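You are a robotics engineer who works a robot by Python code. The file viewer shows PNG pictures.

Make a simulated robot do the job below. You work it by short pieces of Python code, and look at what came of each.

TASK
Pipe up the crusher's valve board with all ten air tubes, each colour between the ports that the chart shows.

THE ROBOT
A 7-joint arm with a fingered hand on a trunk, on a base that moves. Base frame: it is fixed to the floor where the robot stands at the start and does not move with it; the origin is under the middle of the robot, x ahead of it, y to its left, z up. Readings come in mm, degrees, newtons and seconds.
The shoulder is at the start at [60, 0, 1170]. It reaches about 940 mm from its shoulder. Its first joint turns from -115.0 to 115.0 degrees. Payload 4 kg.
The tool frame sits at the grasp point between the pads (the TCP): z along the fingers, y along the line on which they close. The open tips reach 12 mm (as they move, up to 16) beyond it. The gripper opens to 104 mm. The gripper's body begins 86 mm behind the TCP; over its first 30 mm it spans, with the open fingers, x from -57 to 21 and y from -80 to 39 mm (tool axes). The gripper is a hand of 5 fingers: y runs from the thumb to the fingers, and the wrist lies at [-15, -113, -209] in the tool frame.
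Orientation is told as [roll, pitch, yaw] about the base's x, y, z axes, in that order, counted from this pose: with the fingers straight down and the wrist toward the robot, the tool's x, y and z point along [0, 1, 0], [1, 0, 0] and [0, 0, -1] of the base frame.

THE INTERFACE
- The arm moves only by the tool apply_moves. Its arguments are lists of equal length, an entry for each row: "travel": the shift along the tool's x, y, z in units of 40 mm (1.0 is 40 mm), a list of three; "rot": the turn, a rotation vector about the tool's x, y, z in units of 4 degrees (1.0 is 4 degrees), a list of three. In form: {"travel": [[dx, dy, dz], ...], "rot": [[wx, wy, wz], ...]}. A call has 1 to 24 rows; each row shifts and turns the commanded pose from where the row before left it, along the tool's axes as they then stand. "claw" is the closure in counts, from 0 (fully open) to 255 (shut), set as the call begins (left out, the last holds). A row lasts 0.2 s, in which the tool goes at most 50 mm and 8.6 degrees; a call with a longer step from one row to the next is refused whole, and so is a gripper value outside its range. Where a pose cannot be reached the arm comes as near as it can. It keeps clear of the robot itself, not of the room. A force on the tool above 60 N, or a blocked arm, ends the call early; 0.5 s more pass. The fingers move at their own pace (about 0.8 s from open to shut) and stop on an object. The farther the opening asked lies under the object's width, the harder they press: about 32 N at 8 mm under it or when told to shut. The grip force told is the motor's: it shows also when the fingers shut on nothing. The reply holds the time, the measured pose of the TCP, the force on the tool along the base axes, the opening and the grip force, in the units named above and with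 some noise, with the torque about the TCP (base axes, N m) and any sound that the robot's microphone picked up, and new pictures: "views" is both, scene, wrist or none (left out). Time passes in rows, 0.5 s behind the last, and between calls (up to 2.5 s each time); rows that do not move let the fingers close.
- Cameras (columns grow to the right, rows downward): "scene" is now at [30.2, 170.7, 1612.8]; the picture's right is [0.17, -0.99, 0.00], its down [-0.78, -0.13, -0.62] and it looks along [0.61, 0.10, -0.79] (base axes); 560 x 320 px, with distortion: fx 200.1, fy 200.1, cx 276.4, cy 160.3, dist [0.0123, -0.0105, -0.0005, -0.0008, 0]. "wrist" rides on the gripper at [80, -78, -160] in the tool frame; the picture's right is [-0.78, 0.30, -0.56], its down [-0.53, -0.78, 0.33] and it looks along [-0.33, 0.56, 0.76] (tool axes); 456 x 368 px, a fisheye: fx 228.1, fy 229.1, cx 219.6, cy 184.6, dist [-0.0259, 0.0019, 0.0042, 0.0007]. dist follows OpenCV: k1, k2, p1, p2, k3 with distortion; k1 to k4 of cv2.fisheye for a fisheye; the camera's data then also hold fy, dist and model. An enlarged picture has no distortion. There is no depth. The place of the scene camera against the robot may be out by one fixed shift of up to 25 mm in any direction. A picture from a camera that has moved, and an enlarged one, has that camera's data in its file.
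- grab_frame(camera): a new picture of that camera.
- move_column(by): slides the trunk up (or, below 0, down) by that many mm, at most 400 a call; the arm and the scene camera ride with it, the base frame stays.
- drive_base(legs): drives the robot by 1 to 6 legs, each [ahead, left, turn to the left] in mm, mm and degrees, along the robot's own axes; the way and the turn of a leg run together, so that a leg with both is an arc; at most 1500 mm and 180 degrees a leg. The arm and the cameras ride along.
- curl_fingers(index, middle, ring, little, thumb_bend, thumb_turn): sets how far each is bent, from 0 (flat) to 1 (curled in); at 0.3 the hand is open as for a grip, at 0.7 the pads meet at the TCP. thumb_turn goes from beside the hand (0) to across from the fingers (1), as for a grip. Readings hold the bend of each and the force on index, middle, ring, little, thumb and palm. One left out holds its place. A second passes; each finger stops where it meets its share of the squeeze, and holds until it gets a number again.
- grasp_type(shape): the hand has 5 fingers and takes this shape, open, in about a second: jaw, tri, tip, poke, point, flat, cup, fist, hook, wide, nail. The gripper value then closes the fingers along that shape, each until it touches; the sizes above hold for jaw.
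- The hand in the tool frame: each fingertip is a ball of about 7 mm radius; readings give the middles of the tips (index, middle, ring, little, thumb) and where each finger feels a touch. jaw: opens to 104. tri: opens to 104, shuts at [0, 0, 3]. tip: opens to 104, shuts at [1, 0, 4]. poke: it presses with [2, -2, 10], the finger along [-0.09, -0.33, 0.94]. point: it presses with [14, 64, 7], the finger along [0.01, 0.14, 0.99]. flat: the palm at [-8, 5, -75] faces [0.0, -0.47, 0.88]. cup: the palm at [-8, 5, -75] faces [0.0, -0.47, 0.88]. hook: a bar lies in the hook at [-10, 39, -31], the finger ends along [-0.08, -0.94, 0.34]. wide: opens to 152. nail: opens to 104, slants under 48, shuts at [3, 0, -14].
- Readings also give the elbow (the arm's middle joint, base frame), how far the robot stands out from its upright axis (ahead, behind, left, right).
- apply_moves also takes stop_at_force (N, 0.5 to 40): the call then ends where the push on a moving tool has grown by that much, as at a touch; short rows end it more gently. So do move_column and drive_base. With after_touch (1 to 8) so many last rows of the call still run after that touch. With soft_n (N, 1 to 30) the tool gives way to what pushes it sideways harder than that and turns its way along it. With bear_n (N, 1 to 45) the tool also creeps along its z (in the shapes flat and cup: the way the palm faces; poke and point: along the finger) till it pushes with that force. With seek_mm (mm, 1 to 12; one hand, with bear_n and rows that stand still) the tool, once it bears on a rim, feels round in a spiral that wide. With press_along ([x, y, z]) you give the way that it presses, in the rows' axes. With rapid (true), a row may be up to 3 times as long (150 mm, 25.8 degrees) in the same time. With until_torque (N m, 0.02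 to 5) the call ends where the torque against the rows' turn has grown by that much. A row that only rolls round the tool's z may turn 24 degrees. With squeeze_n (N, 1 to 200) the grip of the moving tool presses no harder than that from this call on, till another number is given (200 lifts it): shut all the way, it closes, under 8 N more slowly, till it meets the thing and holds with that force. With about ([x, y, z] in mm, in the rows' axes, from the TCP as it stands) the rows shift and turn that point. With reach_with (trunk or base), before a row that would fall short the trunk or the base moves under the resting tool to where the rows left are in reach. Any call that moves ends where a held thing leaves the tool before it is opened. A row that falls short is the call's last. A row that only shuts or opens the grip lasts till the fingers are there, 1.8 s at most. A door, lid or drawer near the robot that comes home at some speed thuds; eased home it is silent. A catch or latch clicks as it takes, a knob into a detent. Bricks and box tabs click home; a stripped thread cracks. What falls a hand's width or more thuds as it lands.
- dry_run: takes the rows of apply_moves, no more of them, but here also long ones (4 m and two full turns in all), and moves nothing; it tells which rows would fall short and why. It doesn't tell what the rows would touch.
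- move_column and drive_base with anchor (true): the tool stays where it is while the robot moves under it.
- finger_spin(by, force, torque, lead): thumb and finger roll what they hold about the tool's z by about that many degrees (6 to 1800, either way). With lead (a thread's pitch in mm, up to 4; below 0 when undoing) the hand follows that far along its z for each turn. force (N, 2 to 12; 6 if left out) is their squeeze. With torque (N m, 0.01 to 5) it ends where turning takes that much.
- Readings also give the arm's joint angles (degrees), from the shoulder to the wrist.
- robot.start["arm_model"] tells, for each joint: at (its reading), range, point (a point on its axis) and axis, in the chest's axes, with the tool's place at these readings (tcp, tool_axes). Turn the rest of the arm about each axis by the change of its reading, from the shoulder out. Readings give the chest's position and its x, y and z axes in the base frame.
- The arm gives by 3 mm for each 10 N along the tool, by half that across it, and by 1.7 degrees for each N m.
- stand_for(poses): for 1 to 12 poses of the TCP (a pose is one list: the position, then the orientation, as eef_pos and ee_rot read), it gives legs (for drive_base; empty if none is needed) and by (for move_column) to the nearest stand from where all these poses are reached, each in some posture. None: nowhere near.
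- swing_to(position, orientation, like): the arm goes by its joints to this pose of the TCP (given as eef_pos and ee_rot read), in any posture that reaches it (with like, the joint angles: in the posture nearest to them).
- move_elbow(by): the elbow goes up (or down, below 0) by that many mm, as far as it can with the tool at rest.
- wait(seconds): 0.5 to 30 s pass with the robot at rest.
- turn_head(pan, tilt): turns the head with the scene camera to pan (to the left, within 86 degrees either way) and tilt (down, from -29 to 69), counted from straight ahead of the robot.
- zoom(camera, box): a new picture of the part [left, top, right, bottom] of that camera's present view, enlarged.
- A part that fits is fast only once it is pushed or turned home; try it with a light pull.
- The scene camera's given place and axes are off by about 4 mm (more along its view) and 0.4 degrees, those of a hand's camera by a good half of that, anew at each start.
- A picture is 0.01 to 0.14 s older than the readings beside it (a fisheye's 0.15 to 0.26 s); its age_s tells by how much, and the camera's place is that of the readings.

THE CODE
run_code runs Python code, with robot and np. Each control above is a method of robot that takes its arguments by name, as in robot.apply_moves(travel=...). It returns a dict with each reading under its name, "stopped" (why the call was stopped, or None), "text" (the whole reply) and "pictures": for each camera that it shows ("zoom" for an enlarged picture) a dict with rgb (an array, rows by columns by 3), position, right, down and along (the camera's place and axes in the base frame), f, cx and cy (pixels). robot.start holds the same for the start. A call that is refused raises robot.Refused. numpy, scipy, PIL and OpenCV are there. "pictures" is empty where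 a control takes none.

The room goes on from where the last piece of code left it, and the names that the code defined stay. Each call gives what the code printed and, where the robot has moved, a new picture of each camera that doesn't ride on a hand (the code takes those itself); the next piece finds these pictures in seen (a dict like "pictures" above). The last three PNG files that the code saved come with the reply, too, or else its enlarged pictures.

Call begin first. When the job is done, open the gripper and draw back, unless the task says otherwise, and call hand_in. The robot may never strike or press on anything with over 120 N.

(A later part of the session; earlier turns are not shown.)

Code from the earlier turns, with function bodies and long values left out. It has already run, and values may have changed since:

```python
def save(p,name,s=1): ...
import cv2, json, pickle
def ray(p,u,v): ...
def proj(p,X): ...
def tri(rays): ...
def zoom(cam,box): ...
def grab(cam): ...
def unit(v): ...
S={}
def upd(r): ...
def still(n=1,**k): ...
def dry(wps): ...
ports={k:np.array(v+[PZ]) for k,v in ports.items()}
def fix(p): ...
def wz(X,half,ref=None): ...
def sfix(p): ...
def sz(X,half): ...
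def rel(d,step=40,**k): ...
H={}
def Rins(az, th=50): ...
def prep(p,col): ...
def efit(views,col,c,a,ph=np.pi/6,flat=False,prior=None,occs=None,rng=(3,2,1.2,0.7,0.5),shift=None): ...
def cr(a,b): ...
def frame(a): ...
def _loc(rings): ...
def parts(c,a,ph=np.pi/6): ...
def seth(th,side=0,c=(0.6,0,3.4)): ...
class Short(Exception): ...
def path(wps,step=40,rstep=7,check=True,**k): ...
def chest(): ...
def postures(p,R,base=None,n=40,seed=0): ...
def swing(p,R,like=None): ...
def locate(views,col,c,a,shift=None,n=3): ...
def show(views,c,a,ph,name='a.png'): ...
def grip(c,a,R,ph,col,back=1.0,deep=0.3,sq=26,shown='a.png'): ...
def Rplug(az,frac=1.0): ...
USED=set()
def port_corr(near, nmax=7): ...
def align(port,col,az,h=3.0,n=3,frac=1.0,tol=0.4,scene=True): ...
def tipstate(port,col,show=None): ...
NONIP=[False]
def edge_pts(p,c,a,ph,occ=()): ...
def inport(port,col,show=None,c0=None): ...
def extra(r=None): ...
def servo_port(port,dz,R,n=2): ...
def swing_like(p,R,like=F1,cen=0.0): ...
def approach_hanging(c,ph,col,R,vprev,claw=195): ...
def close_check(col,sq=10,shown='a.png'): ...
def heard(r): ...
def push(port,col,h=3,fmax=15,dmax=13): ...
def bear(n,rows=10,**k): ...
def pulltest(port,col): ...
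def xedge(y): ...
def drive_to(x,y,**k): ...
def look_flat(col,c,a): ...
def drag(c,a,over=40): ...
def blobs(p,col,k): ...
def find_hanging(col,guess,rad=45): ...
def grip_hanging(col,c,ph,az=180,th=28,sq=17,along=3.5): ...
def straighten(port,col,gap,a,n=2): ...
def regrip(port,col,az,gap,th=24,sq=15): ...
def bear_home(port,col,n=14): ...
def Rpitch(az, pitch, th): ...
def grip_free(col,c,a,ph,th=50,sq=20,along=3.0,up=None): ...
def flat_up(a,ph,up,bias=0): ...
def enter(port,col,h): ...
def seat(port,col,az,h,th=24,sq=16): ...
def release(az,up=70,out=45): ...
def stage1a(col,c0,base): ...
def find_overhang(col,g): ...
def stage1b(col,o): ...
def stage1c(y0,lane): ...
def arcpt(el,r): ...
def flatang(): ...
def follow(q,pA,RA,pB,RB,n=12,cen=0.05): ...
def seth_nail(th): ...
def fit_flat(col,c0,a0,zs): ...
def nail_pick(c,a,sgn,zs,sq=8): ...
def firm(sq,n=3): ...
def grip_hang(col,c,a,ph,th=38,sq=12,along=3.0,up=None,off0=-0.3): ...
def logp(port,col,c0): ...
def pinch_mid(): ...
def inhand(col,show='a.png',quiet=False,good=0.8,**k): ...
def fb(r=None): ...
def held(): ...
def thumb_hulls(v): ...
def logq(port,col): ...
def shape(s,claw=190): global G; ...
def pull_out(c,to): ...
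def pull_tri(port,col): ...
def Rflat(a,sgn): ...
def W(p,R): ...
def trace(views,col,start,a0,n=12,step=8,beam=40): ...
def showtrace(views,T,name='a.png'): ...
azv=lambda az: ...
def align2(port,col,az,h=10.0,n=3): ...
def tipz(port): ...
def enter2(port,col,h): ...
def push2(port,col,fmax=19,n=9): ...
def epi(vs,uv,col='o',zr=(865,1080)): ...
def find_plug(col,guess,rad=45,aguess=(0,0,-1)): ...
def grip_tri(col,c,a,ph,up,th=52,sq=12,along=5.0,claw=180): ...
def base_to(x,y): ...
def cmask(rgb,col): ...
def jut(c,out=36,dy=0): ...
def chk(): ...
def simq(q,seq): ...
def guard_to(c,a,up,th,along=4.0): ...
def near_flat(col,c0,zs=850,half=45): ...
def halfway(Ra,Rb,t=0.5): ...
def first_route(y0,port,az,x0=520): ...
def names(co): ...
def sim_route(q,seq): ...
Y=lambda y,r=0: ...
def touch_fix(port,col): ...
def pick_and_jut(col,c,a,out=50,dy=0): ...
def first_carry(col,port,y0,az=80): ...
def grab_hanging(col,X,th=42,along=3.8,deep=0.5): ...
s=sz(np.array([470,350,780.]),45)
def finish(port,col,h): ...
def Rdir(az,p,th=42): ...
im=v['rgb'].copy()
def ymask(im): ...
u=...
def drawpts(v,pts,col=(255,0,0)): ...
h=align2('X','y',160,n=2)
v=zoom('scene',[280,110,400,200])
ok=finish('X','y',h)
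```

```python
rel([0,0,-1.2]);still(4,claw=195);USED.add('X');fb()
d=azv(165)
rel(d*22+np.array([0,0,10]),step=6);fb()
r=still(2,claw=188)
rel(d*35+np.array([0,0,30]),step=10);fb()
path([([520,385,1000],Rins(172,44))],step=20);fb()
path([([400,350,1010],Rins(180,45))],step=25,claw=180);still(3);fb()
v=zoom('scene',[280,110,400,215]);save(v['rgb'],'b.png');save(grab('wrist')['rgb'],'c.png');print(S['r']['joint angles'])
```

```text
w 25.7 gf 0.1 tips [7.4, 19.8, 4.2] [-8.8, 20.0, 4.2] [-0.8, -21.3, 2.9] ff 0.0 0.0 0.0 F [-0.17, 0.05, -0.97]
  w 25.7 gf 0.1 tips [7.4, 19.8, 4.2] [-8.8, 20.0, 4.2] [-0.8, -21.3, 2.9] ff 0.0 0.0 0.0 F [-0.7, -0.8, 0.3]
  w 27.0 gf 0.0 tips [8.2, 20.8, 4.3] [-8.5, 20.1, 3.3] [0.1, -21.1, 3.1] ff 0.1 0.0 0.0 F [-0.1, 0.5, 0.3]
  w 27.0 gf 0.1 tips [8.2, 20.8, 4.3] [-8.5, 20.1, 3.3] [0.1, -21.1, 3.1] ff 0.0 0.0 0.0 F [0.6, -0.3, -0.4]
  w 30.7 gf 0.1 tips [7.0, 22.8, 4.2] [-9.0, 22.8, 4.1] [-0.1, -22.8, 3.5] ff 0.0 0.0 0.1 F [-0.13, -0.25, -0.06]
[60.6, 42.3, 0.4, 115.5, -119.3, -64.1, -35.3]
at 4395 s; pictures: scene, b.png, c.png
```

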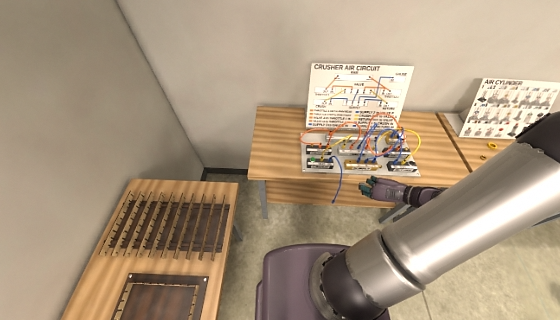

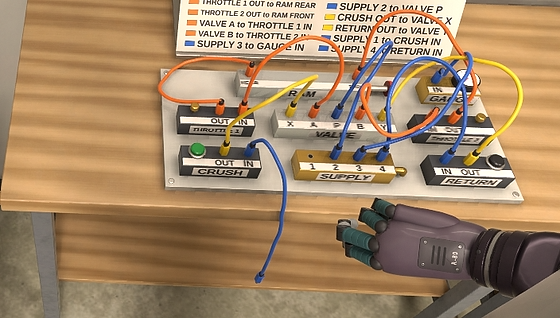

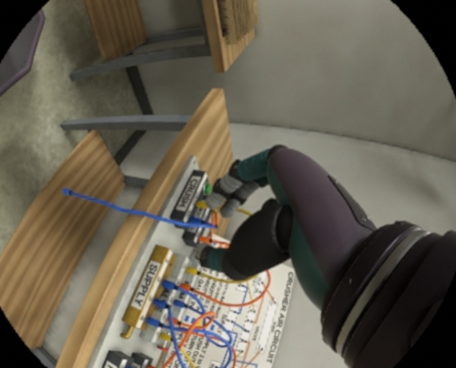

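```python
w=fix(grab('wrist'));s_=sfix(zoom('scene',[280,110,400,215]))
Xb,e=tri([ray(w,67,191),ray(s_,259,277)]);print(Xb,e)
path([([385,Xb[1]-45,1000],Rins(180,45))],step=25)
r=upd(robot.move_column(by=-250.0,stop_at_force=10));print(r['stopped'],S['p'],chest()[0])
path([([410,Xb[1]-15,Xb[2]+60],Rins(180,45))],step=25,claw=180);still(4)
c,a,ph=find_plug('b',Xb,25);print(c,a,xedge(c[1])-c[0],S['r']['joint angles'])
save(grab('wrist')['rgb'],'b.png')
```

```text
[488.83 383.24 652.37] [0.7409416155132432, 0.7409416155130804]
None [384.2 339.3 750.5] [ 17.2 552.  987. ]
plug c [489.02 382.19 652.24] a [-0. -0. -1.] q [1.   0.96] shift [-0.    0.   -0.32 -0.12]
[489.02 382.19 652.24] [-0. -0. -1.] 24.389894379923817 [60.2, 50.5, 3.8, 115.2, -114.3, -57.9, -42.1]
at 4414 s; pictures: scene, c.png, b.png
```

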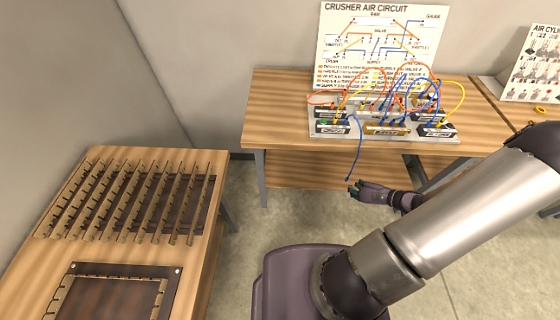

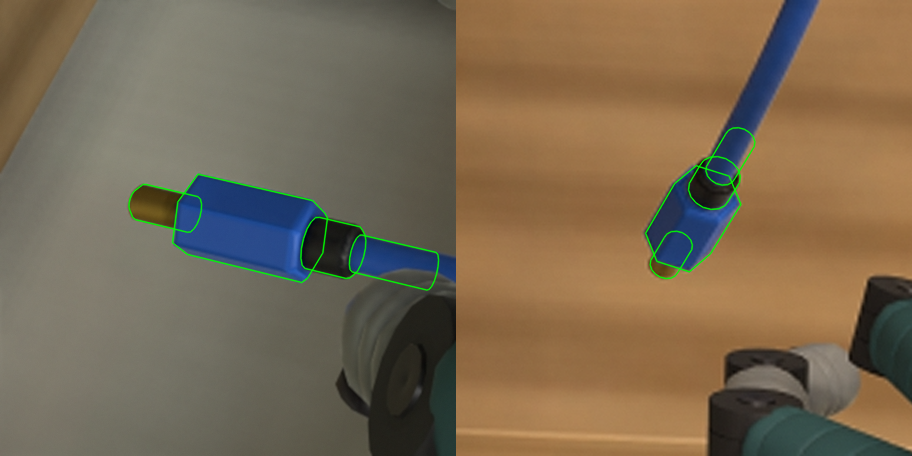

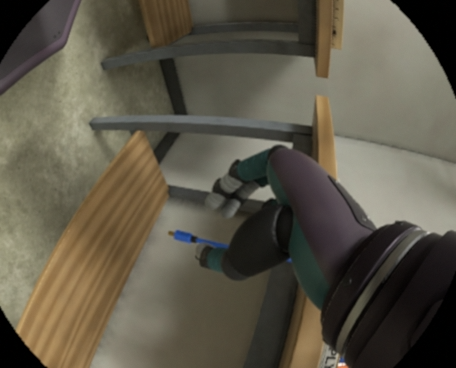

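```python
o=grip_tri('b',c,a,ph,up=[-1,0,0],th=47,along=4.2,deep=1.0)
fb();print(o, H['th'],H['side'],H['along'],H['q'],H['ph'])
print([l for l in S['r']['text'].split('\n') if l.startswith(('touch','bend'))])
```

```text
rpy [-46.9    0.23  90.  ]
  open: along 3.8 off -0.6 y -1.0 q 0.98 moved [-1.24 -0.49  1.97] F [-0.27, 0.18, -0.16]
  w 2.6 gf 11.5 tips [9.0, 6.7, 4.2] [-9.0, 9.7, 5.7] [-0.1, -10.8, 3.3] ff 4.9 6.7 11.4 F [0.04, 0.01, -0.13]
inhand c [ 1.58 -0.02  8.59] theta 45.7 side -2.2 along 4.3 off 2.1 world a [ 0.02 -0.04 -1.  ] q 0.90
  w 2.6 gf 11.5 tips [9.0, 6.7, 4.2] [-9.0, 9.7, 5.7] [-0.1, -10.8, 3.3] ff 4.9 6.7 11.4 F [0.04, 0.01, -0.13]
True 45.66382142220942 -2.216701820103017 4.2701554530902515 0.9023559093475342 0.6935329533266396
['bend: [0.69, 0.68, 1.0, 1.0, 0.68, 1.0]', 'touch: [[6.3, 2.8, 5.9], [-7.0, 5.5, 4.4], -, -, [-0.8, -5.9, 4.4]]']
at 4423 s; pictures: scene, b.png, c.png
```

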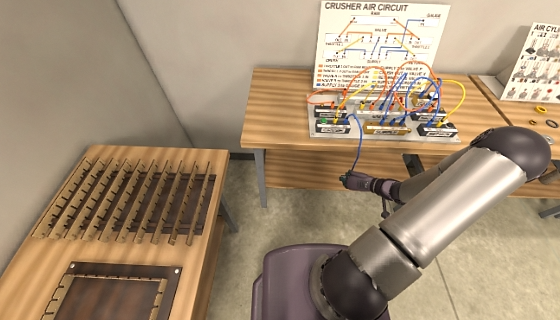

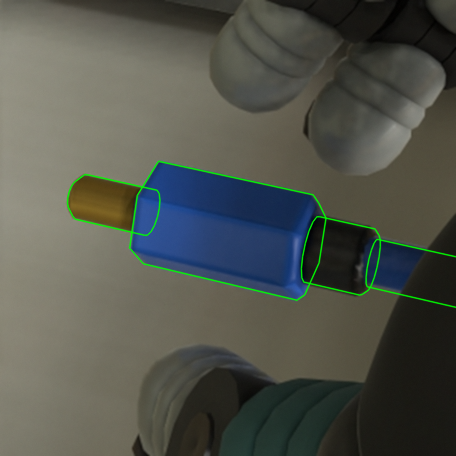

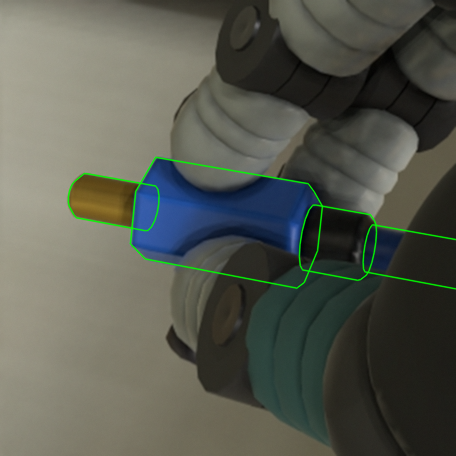

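```python
path([([432,385,695],Rins(180,45))],step=18);fb()
r=upd(robot.move_column(by=245.0));fb();print(r['stopped'],S['p'],chest()[0])
path([([450,365,985],Rins(178,45))],step=20);fb()
inhand('b','a.png')
v=zoom('scene',[280,120,400,210]);save(v['rgb'],'b.png');save(grab('wrist')['rgb'],'c.png')
print(dry([([520,355,975],Rins(172,45)),([570,348,955],Rins(166,45)),([586,346,936],Rins(163,45))]))
```

```text
w 1.9 gf 11.7 tips [9.0, 6.7, 4.2] [-9.0, 9.7, 5.7] [-0.1, -10.8, 3.3] ff 5.0 6.7 11.1 F [-0.4, 0.0, 0.0]
  w 1.9 gf 11.9 tips [9.0, 6.7, 4.2] [-10.0, 9.8, 4.6] [-0.1, -10.8, 3.3] ff 4.9 6.6 11.3 F [-0.8, -0.8, -0.3]
None [429.  383.7 940.8] [  17.2  553.8 1227.8]
  w 1.9 gf 11.5 tips [9.0, 6.7, 4.2] [-10.0, 9.8, 4.6] [-0.1, -10.8, 3.3] ff 4.8 6.7 11.3 F [0.1, -0.4, -0.6]
inhand c [ 1.5  -0.48  8.73] theta 43.1 side -2.1 along 4.9 off 2.0 world a [ 0.03 -0.03 -1.  ] q 0.81
every row is in reach
fingertips at the last pose, as now bent (base frame): [[584.0, 354.0, 928.0], [597.0, 353.0, 941.0], [557.0, 351.0, 1001.0], [561.0, 349.0, 1014.0], [584.0, 335.0, 936.0]]
at 4429 s; pictures: scene, a.png, b.png, c.png
```

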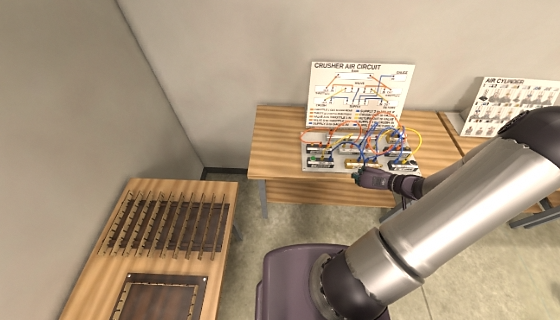

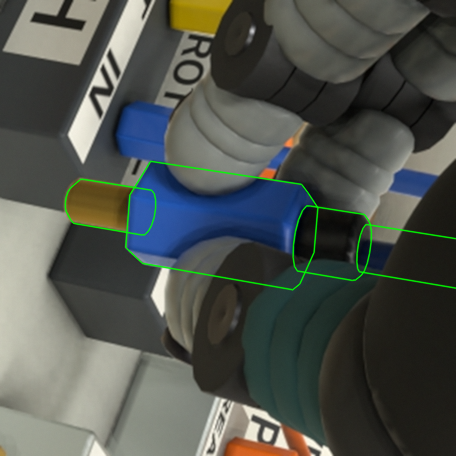

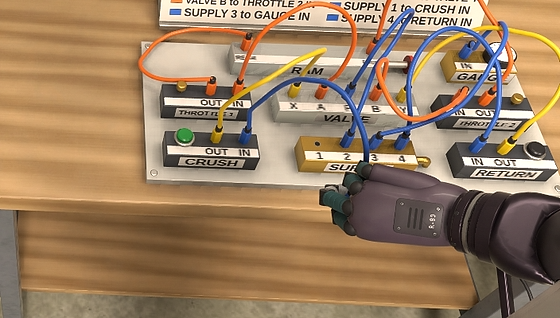

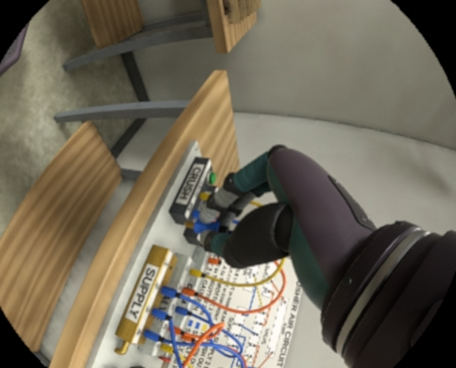

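```python
r=path([([520,355,975],Rins(172,44)),([570,348,955],Rins(164,44)),([586,346,938],Rins(160,44))],step=14);fb()
NONIP[0]=True
try: h=align2('S1','b',160,n=2)
finally: NONIP[0]=False
v=zoom('scene',[280,110,400,200]);save(v['rgb'],'b.png')
```

```text
w 1.8 gf 11.5 tips [9.0, 6.7, 4.2] [-9.2, 8.5, 4.6] [-0.1, -10.8, 3.3] ff 4.8 6.5 11.0 F [-0.9, -0.2, -0.1]
tip-port [ 3.4   0.84 18.41] tilt 10.2 th 34.5 side 3.4 along 4.3 q 0.81 1 F None
tip-port [ 0.45 -2.32 10.32] tilt 1.0 th 35.0 side 2.7 along 4.4 q 0.82 1 F [-0.11, 0.34, -0.26]
tip-port [-0.22  0.13 11.04] tilt 1.9 th 33.0 side 3.7 along 4.2 q 0.84 1 F [0.14, 0.02, 0.06]
final tip-port [ 0.11 -0.08  1.98] 0
at 4442 s; pictures: scene, a.png, b.png
```

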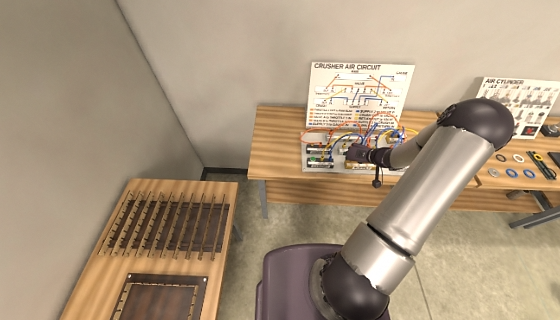

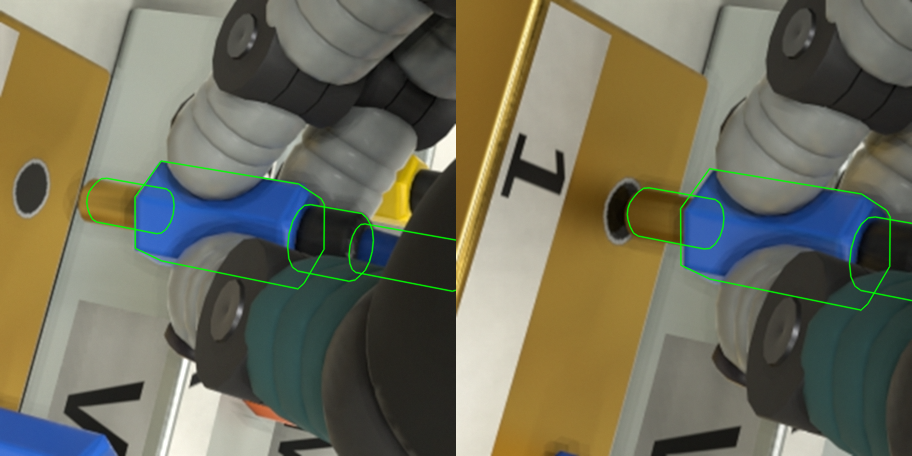

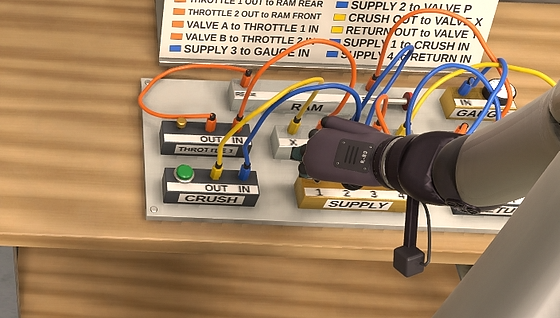

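```python
rel([0,0,14],step=6);still(2);fb()
H['c']=np.array([1.55,-0.2,8.65]);H['a']=unit([np.sin(np.radians(44.5)),-0.037,np.cos(np.radians(44.5))]);H['ph']=0.69
inhand('b','a.png',good=0.88);print(H['a'],H['c'])
inhand('b','b.png',good=0.88);print(H['a'],H['c'])
```

```text
w 2.4 gf 12.2 tips [8.8, 5.2, 4.1] [-9.2, 8.5, 4.6] [0.9, -11.2, 3.1] ff 4.1 7.5 10.8 F [-0.23, -0.13, 0.0]
inhand c [-0.2  -0.3   8.32] theta 33.7 side 3.4 along 3.7 off 2.8 world a [ 0.02 -0.   -1.  ] q 0.86
[0.55 0.06 0.83] [-0.2  -0.3   8.32]
inhand c [-0.35 -0.43  7.89] theta 32.7 side 3.9 along 3.3 off 2.7 world a [ 0.04  0.   -1.  ] q 0.82
[0.54 0.07 0.84] [-0.35 -0.43  7.89]
at 4449 s; pictures: scene, a.png, b.png
```

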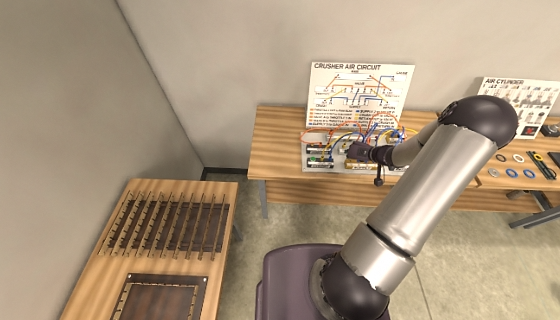

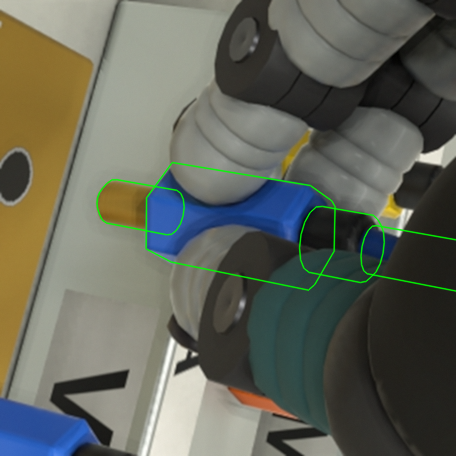

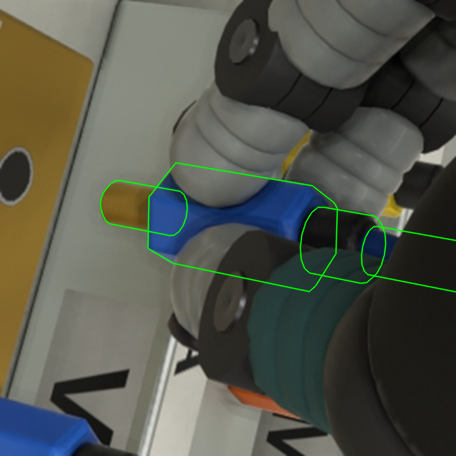

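```python
h=align2('S1','b',160,h=12,n=1)
gap,a=enter2('S1','b',h);print(gap,a,held())
```

```text
tip-port [ 2.   -0.78 15.69] tilt 3.4 th 31.7 side 4.3 along 3.2 q 0.82 1 F [-0.23, -0.13, 0.0]
tip-port [ 1.24  1.04 12.69] tilt 1.3 th 30.8 side 4.9 along 3.6 q 0.93 1 F [-0.17, -0.38, -0.31]
final tip-port [-0.07  0.13  2.92] 0
  depth -0.1 [-0.74  0.4   2.96]
  depth 2.2 [-2.08 -0.58  3.89]
  depth 4.3 [-1.39  0.26  5.09]
  depth 4.0 [-0.58 -0.48  4.52]
  gap 7.1 a [ 0.1  -0.02 -0.99] q 1.00 F [-0.71, -1.02, 4.02] G-axis [-2.69  2.31  3.31] ['stops so far: 1, the hardest at 61 N']
  w 2.3 gf 12.0 tips [7.9, 3.2, 2.9] [-9.2, 8.5, 4.6] [1.5, -10.2, 2.7] ff 3.9 9.4 11.7 F [-0.71, -1.02, 4.02]
7.111492541555435 [ 0.1  -0.02 -0.99] True
at 4462 s; pictures: scene, a.png, b.png
```

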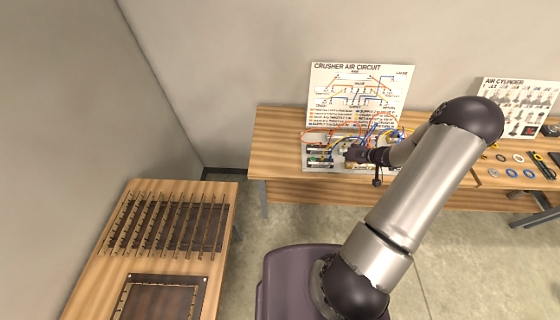

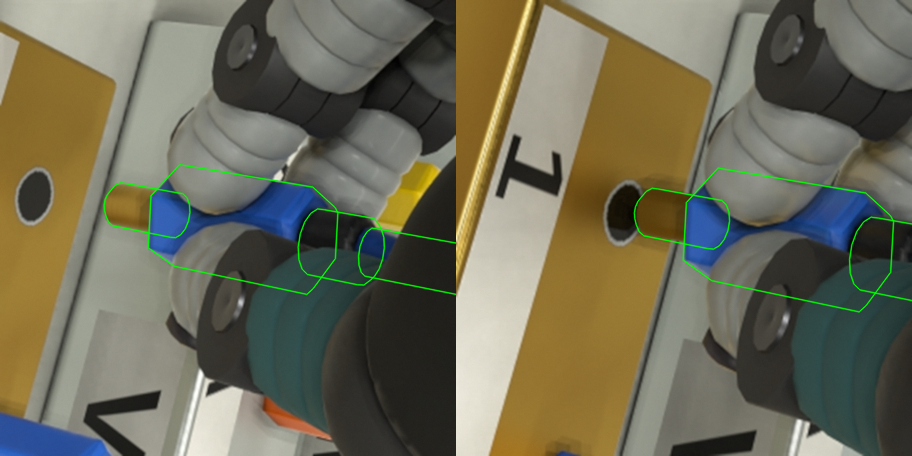

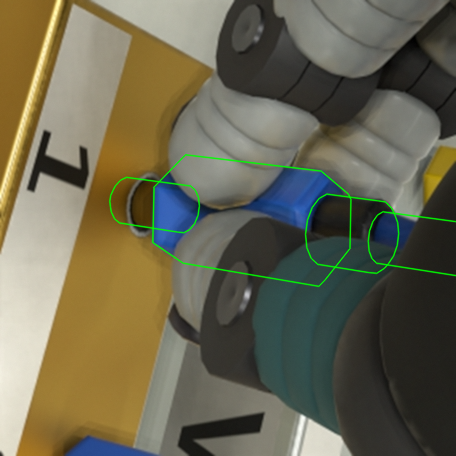

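```python
rel([1.6,-0.5,-0.6],step=2);fb()
sn,gap=push2('S1','b',n=9);print(sn,gap)
```

```text
w 2.3 gf 12.1 tips [7.9, 3.2, 2.9] [-9.2, 8.5, 4.6] [1.5, -10.2, 2.7] ff 6.5 9.3 12.0 F [-2.3, 0.1, 5.1]
  push [-2.97  1.24  6.2 ] []
  push [-2.47  0.24  9.2 ] []
  push [-2.67  0.64 10.4 ] []
  push [-0.87  0.84  8.4 ] ['heard: snap']
  gap 1.4 a [ 0.1  -0.01 -0.99] q 1.00 F [-1.68, 0.18, 8.68] G-axis [-2.69  2.27  2.63] ['stops so far: 1, the hardest at 61 N']
  w 2.4 gf 11.6 tips [7.9, 3.2, 2.9] [-10.8, 8.7, 4.4] [0.8, -10.6, 2.7] ff 5.3 10.2 12.8 F [-1.68, 0.18, 8.68]
True 1.3718714725355312
at 4465 s; pictures: scene, c.png
```

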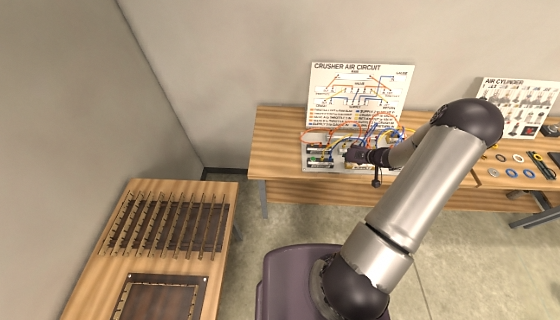

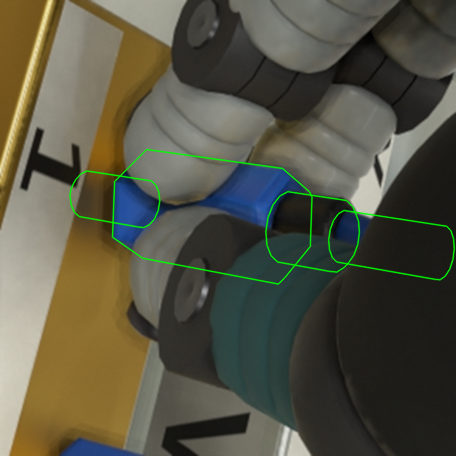

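```python
g=pull_tri('S1','b');print('pull',S['r']['mean force'],g);fb()
if g<2.2:
    rel([0,0,-1.2]);still(4,claw=195);USED.add('S1');fb()
    d=azv(165)
    rel(d*22+np.array([0,0,10]),step=6);fb()
    r=still(2,claw=188)
    rel(d*40+np.array([0,0,25]),step=10);fb()
    path([([450,385,975],Rins(172,42))],step=20);fb()
    path([([400,350,985],Rins(180,45))],step=25,claw=180);still(3);fb()
    v=zoom('scene',[290,105,430,190]);save(v['rgb'],'b.png');save(grab('wrist')['rgb'],'a.png')
```

```text
gap 0.7 a [ 0.08 -0.01 -1.  ] q 0.98 F [-0.56, -0.02, -3.41] G-axis [-3.69  2.14  4.67] ['stops so far: 1, the hardest at 61 N']
pull [-0.56, -0.02, -3.41] 0.723192625442266
  w 2.3 gf 11.5 tips [8.2, 4.4, 2.4] [-8.6, 10.1, 3.9] [1.3, -10.1, 2.8] ff 5.1 8.3 10.1 F [-0.56, -0.02, -3.41]
  w 26.5 gf 0.1 tips [8.7, 20.0, 4.7] [-9.2, 20.8, 4.0] [-0.1, -20.4, 3.8] ff 0.1 0.0 0.0 F [-0.41, -0.46, -0.63]
  w 26.5 gf 0.1 tips [8.7, 20.0, 4.7] [-9.2, 20.8, 4.0] [-0.1, -20.4, 3.8] ff 0.0 0.0 0.1 F [-0.9, 0.5, 0.3]
  w 28.1 gf 0.0 tips [9.3, 20.9, 3.7] [-8.3, 21.3, 4.3] [-0.2, -21.2, 3.5] ff 0.0 0.1 0.0 F [0.3, 0.7, 0.3]
  w 28.1 gf 0.1 tips [9.3, 20.9, 3.7] [-8.3, 21.3, 4.3] [-0.2, -21.2, 3.5] ff 0.0 0.0 0.0 F [-0.9, 0.3, -0.3]
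  w 31.8 gf 0.1 tips [8.6, 22.7, 4.1] [-8.9, 23.6, 3.6] [0.0, -22.8, 2.6] ff 0.0 0.0 0.1 F [0.34, -0.24, 0.51]
at 4476 s; pictures: scene, c.png, b.png, a.png
```

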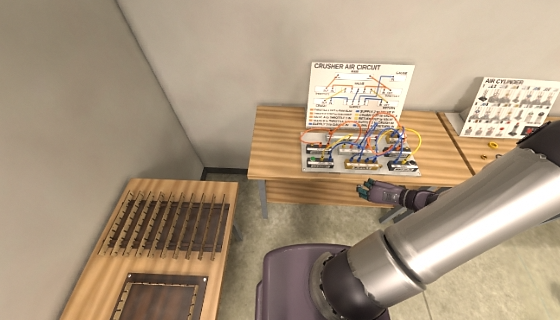

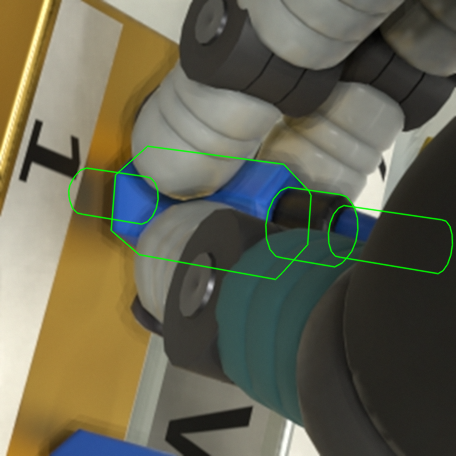

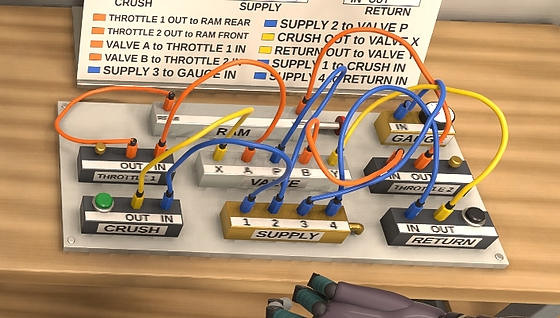

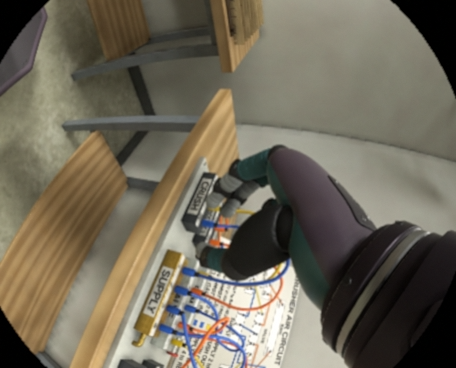

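```python
v=zoom('scene',[300,58,422,132]);save(cv2.resize(v['rgb'],None,fx=1.7,fy=1.7,interpolation=cv2.INTER_CUBIC),'a.png')
def rot_up(v):
    # turn the picture so that world up is about up
    up=np.array([v['right'][2],v['down'][2]]);im=v['rgb']
    if abs(up[0])>abs(up[1]): return np.ascontiguousarray(np.rot90(im,1 if up[0]>0 else 3))
    return im if up[1]<0 else np.ascontiguousarray(np.rot90(im,2))
def sheet(keys,half=14,cols=4):
    w=fix(grab('wrist'));ims=[]
    for k in keys:
        v=wz(ports[k]+[0,0,12],half,w);im=cv2.resize(rot_up(v),(300,300),interpolation=cv2.INTER_AREA)
        cv2.putText(im,k,(5,22),0,0.8,(255,0,255),2);ims.append(im)
    while len(ims)%cols: ims.append(np.zeros_like(ims[0]))
    return np.vstack([np.hstack(ims[i:i+cols]) for i in range(0,len(ims),cols)])
print(list(ports))
path([([470,500,975],Rins(180,45))],step=25);still(3)
save(sheet(['Cout','Cin','T1out','T1in','rear','X','A','S1']),'b.png')
```

```text
['S1', 'S2', 'S3', 'S4', 'X', 'A', 'P', 'B', 'Y', 'Cin', 'Cout', 'T1in', 'T1out', 'rear', 'front', 'G', 'T2in', 'T2out', 'Rin', 'Rout']
at 4479 s; pictures: scene, a.png, b.png
```

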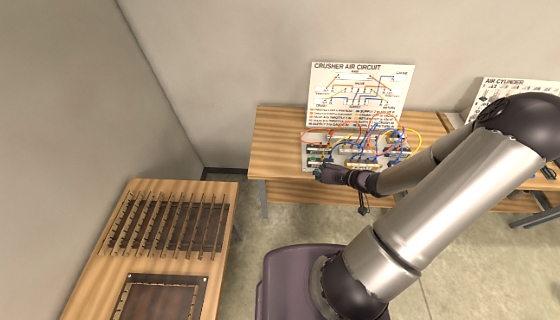

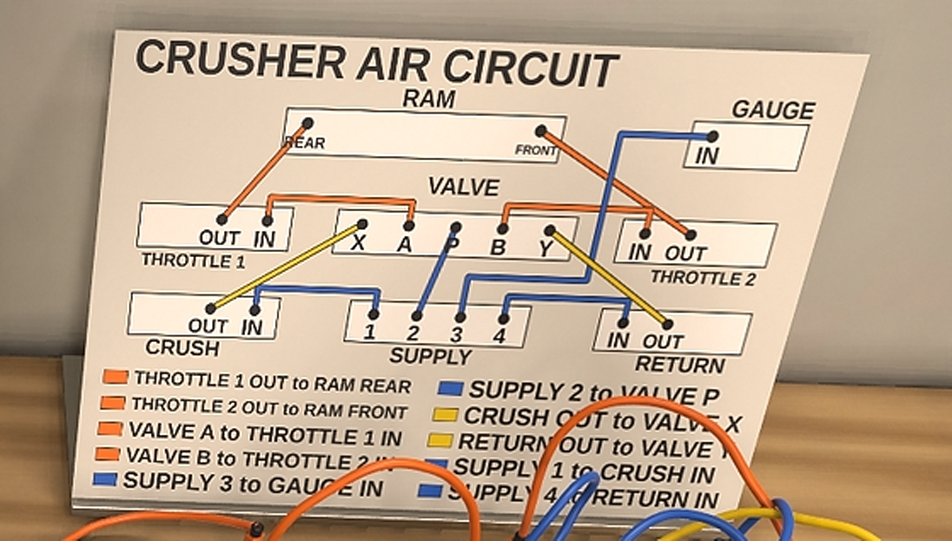

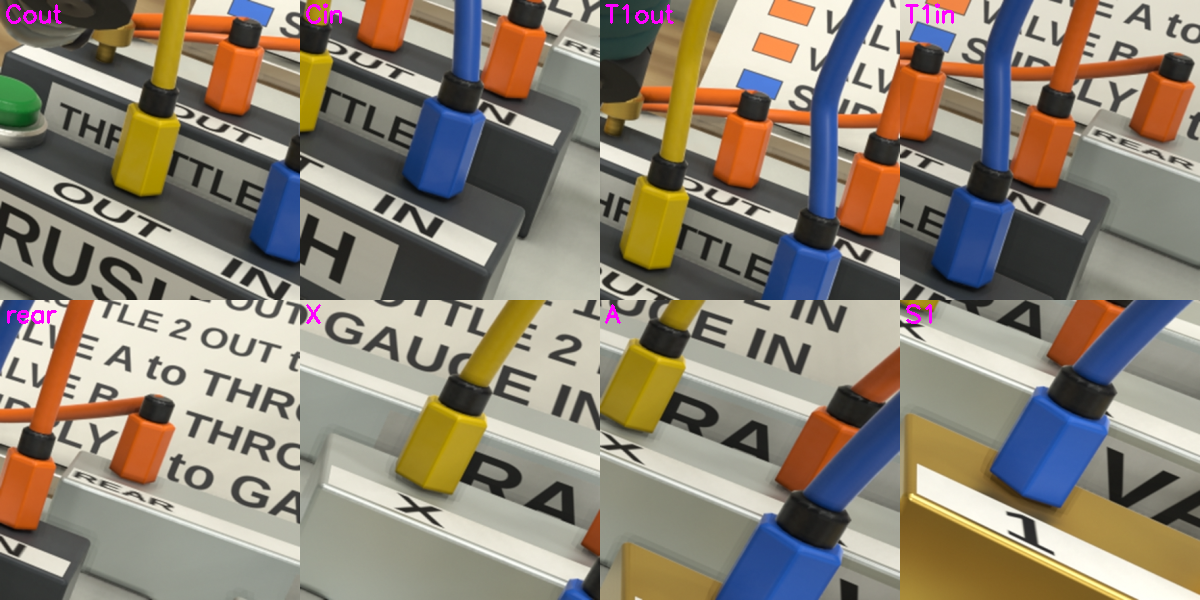

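```python
path([([430,470,1010],Rins(180,45))],step=25)
r=drive_to(18,380);print(r['stopped'],chest()[0],S['p'])
path([([455,385,990],Rins(180,45))],step=25);still(3);fb()
im1=sheet(['S2','S3','S4','A','P','B','Y','front'])
save(im1,'a.png')
path([([440,300,1000],Rins(180,45)),([445,200,990],Rins(180,45))],step=25);still(3);fb()
save(sheet(['Rin','Rout','T2in','T2out','G','front','Y','B']),'b.png')
```

```text
None [  18.1  381.8 1228.5] [ 432.3  297.3 1007.7]
  w 31.8 gf 0.0 tips [8.6, 22.7, 4.1] [-8.9, 23.6, 3.6] [0.0, -22.8, 2.6] ff 0.1 0.0 0.0 F [0.11, -0.08, -0.05]
  w 31.8 gf 0.1 tips [8.6, 22.7, 4.1] [-8.9, 23.6, 3.6] [0.0, -22.8, 2.6] ff 0.1 0.0 0.1 F [-0.05, -0.29, 0.09]
at 4487 s; pictures: scene, a.png, b.png
```

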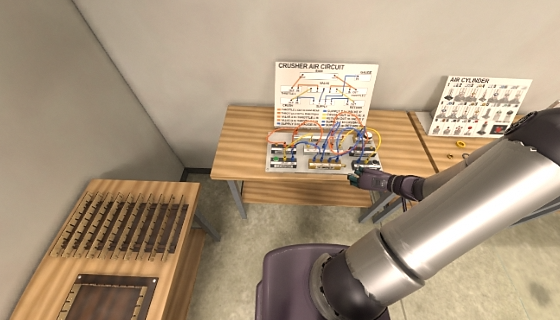

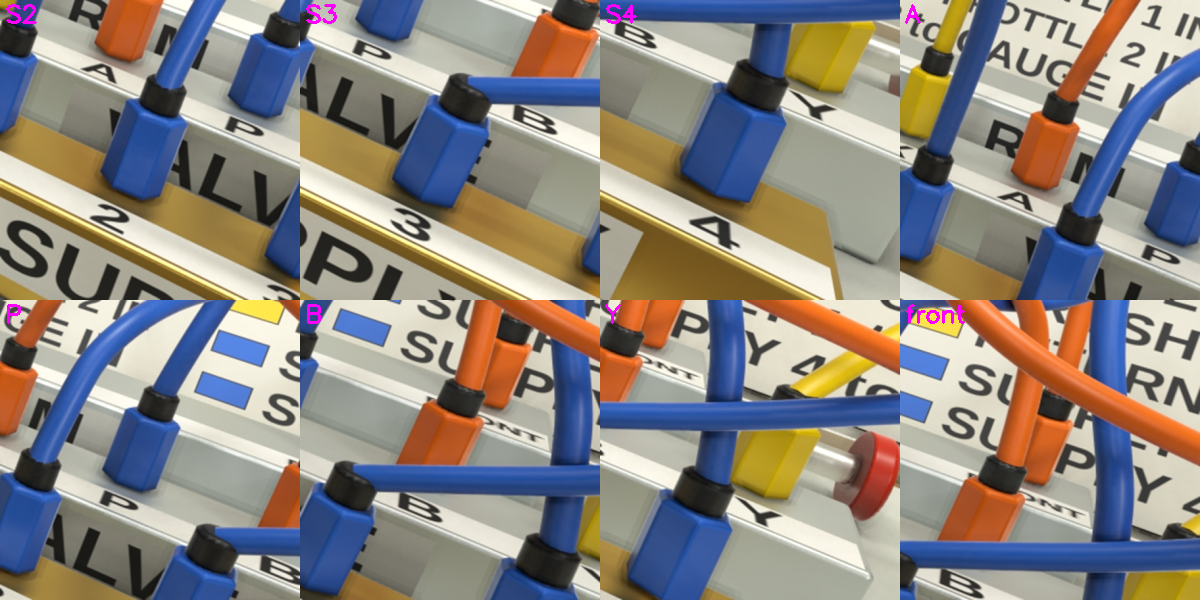

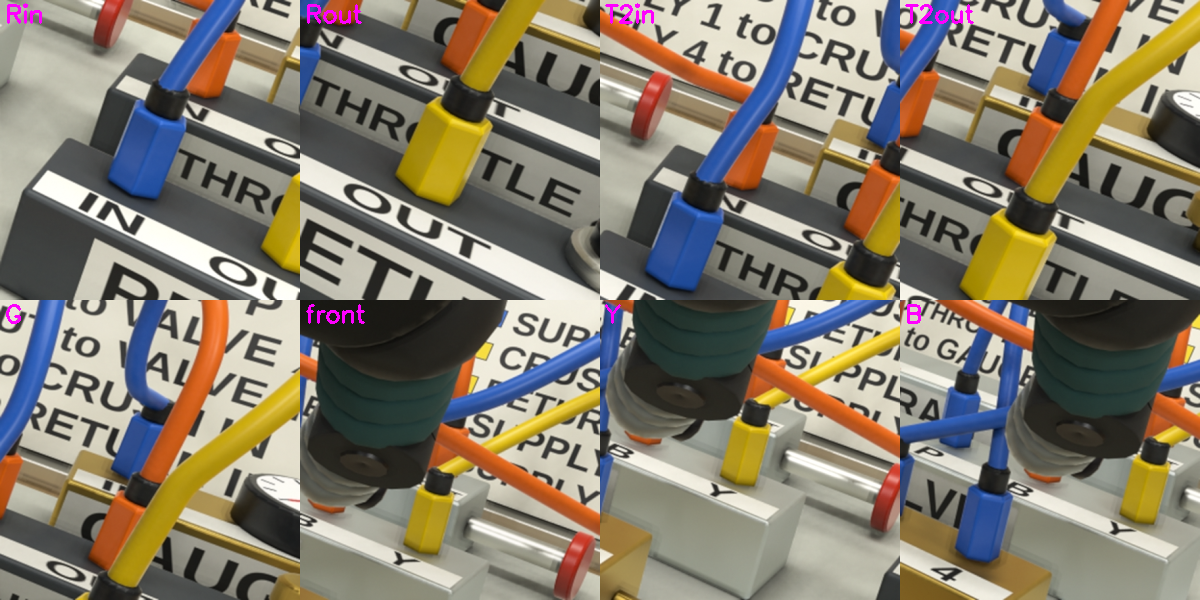

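```python
path([([440,300,1030],Rins(180,45))],step=25);still(3)
save(sheet(['B','front','G','T2in']),'a.png')
path([([380,230,1080],Rins(180,45))],step=25)
shape('jaw',0);still(3,claw=0);fb()
r=drive_to(-20,350);print(r['stopped'],chest()[0],S['p'])
r=upd(robot.wait(seconds=5));print(heard(r))
s=sfix(grab('scene'));u=proj(s,np.array([[680,290,900.]]))[0];print(u)
v=zoom('scene',[u[0]-66,u[1]-42,u[0]+66,u[1]+33]);save(cv2.resize(v['rgb'],None,fx=2,fy=2,interpolation=cv2.INTER_CUBIC),'b.png')
print(r['text'])
```

```text
Traceback (most recent call last):
  File "code462", line 4, in <module>
    shape('jaw',0);still(3,claw=0);fb()
    ~~~~~^^^^^^^^^
  File "code193", line 3, in shape
    upd(robot.grasp_type(shape=s));still(3,claw=claw);G={'tip':G_tip,'tri':G_tri,'nail':G_nail}[s].copy()
                                                        ~~~~~~~~~~~~~~~~~~~~~~~~~~~~~~~~~~~~~~~^^^
KeyError: 'jaw'
at 4493 s; pictures: scene, a.png
```

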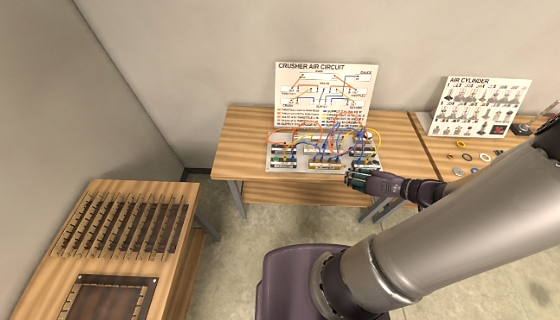

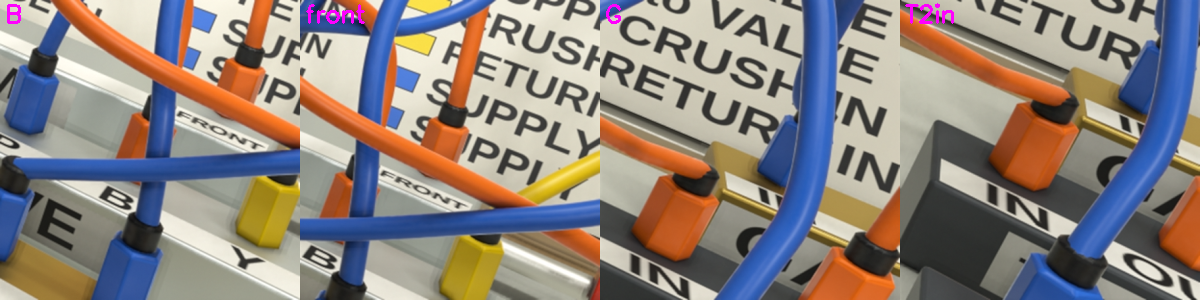

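```python
r=drive_to(-15,350);print(r['stopped'],chest()[0],S['p'])
r=upd(robot.wait(seconds=5));print(heard(r))
s=sfix(grab('scene'));u=proj(s,np.array([[680,290,900.]]))[0];print(u)
v=zoom('scene',[u[0]-66,u[1]-42,u[0]+66,u[1]+33]);save(cv2.resize(v['rgb'],None,fx=2,fy=2,interpolation=cv2.INTER_CUBIC),'b.png')
v=sz(ports['B']+[0,0,10],14);im=v['rgb'].copy()
for k in ('A','P','B','Y'):
    for p_ in proj(v,np.array([ports[k]+[0,0,0],ports[k]+[0,0,30]])): cv2.circle(im,(int(p_[0]),int(p_[1])),2,(0,255,0),-1)
save(np.vstack([v['rgb'],im]),'a.png')
print(r['text'])
```

```text
None [ -16.   348.2 1229.9] [ 347.9  193.5 1078.1]
[]
315.84780478780345
Traceback (most recent call last):
  File "code463", line 4, in <module>
    v=zoom('scene',[u[0]-66,u[1]-42,u[0]+66,u[1]+33]);save(cv2.resize(v['rgb'],None,fx=2,fy=2,interpolation=cv2.INTER_CUBIC),'b.png')
                    ~^^^
IndexError: invalid index to scalar variable.
at 4501 s; pictures: scene
```

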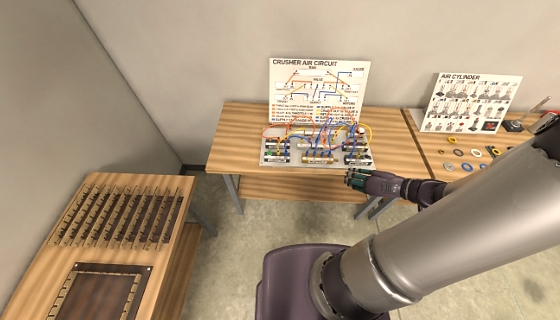

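```python
v=zoom('scene',[252,105,384,180]);save(cv2.resize(v['rgb'],None,fx=2,fy=2,interpolation=cv2.INTER_CUBIC),'b.png')
v=sz(ports['B']+[0,0,10],14);im=v['rgb'].copy()
for k in ('A','P','B','Y'):
    for p_ in proj(v,np.array([ports[k]+[0,0,0],ports[k]+[0,0,30]])): cv2.circle(im,(int(p_[0]),int(p_[1])),2,(0,255,0),-1)
save(np.vstack([v['rgb'],im]),'a.png')
print(r['text'])
```

```text
clock: 4501.1
eef_pos: [347.9, 193.7, 1078.0]
ee_rot: [-44.8, -0.2, 90.0]
contact_force: [-0.1, 0.2, -0.5]
mean force: [0.09, 0.02, 0.05]
wrist_torque: [-0.01, 0.04, 0.01]
gripper_width: 96.8
gripper_force: 0.0
shape: jaw
bend: [0.31, 0.3, 0.3, 0.3, 0.33, 0.97]
finger forces: [0.0, 0.0, 0.0, 0.2, 0.1, 0.1]
fingertips: [[6.6, 59.1, 1.9], [-11.1, 59.1, 4.8], [-28.0, 58.9, 0.1], [-43.6, 57.6, -19.0], [0.1, -59.6, 1.4]]
joint angles: [62.9, 25.6, 5.4, 126.4, -121.3, -64.8, -27.9]
elbow: [112.7, 212.1, 1544.7]
trunk travel left (down, up): [-810.0, 180.0]
robot x, y, heading: [-18.9, 345.3, -0.1]
stands out: [394.0, 276.0, 276.0, 333.0]
chest position: [-16.0, 348.3, 1229.9]
chest axes: [[1.0, 0.0002, -0.0006], [-0.0002, 1.0, 0.0003], [0.0006, -0.0003, 1.0]]
head pan, tilt: [0.1, 54.9]
stops so far: 1, the hardest at 61 N
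at 4504 s; pictures: b.png, a.png
```

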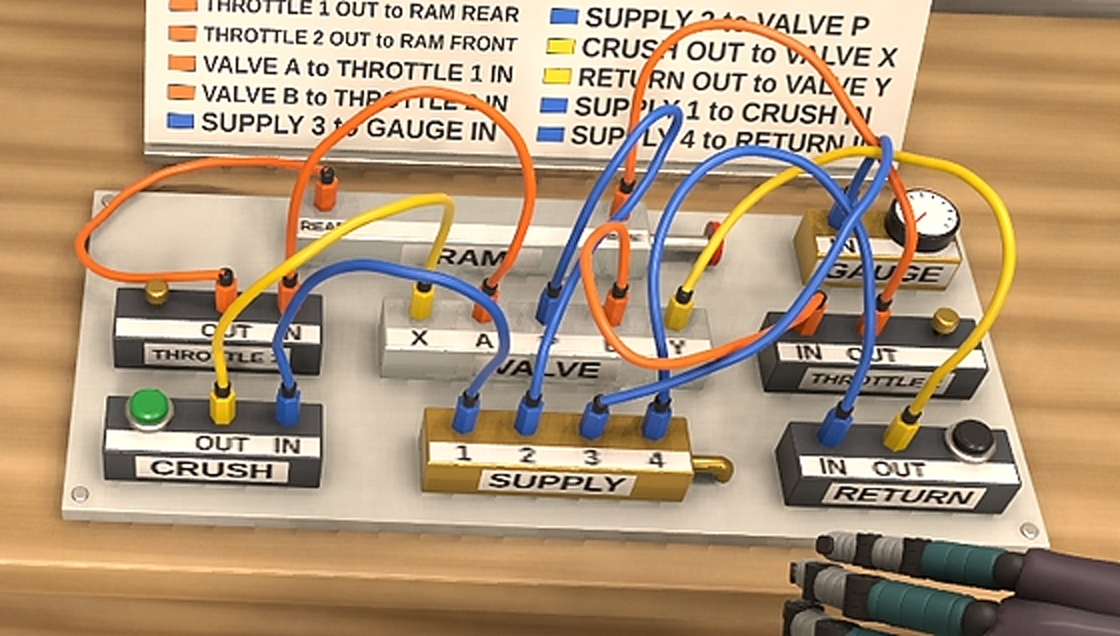

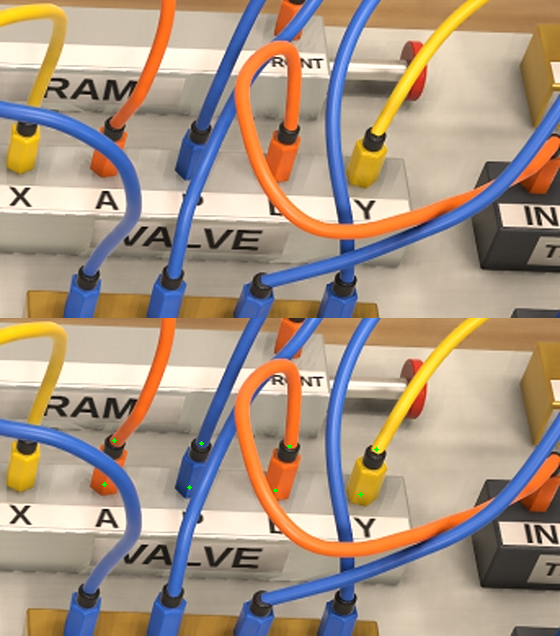

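Request:
hand_in()

```text
Handed in.
```

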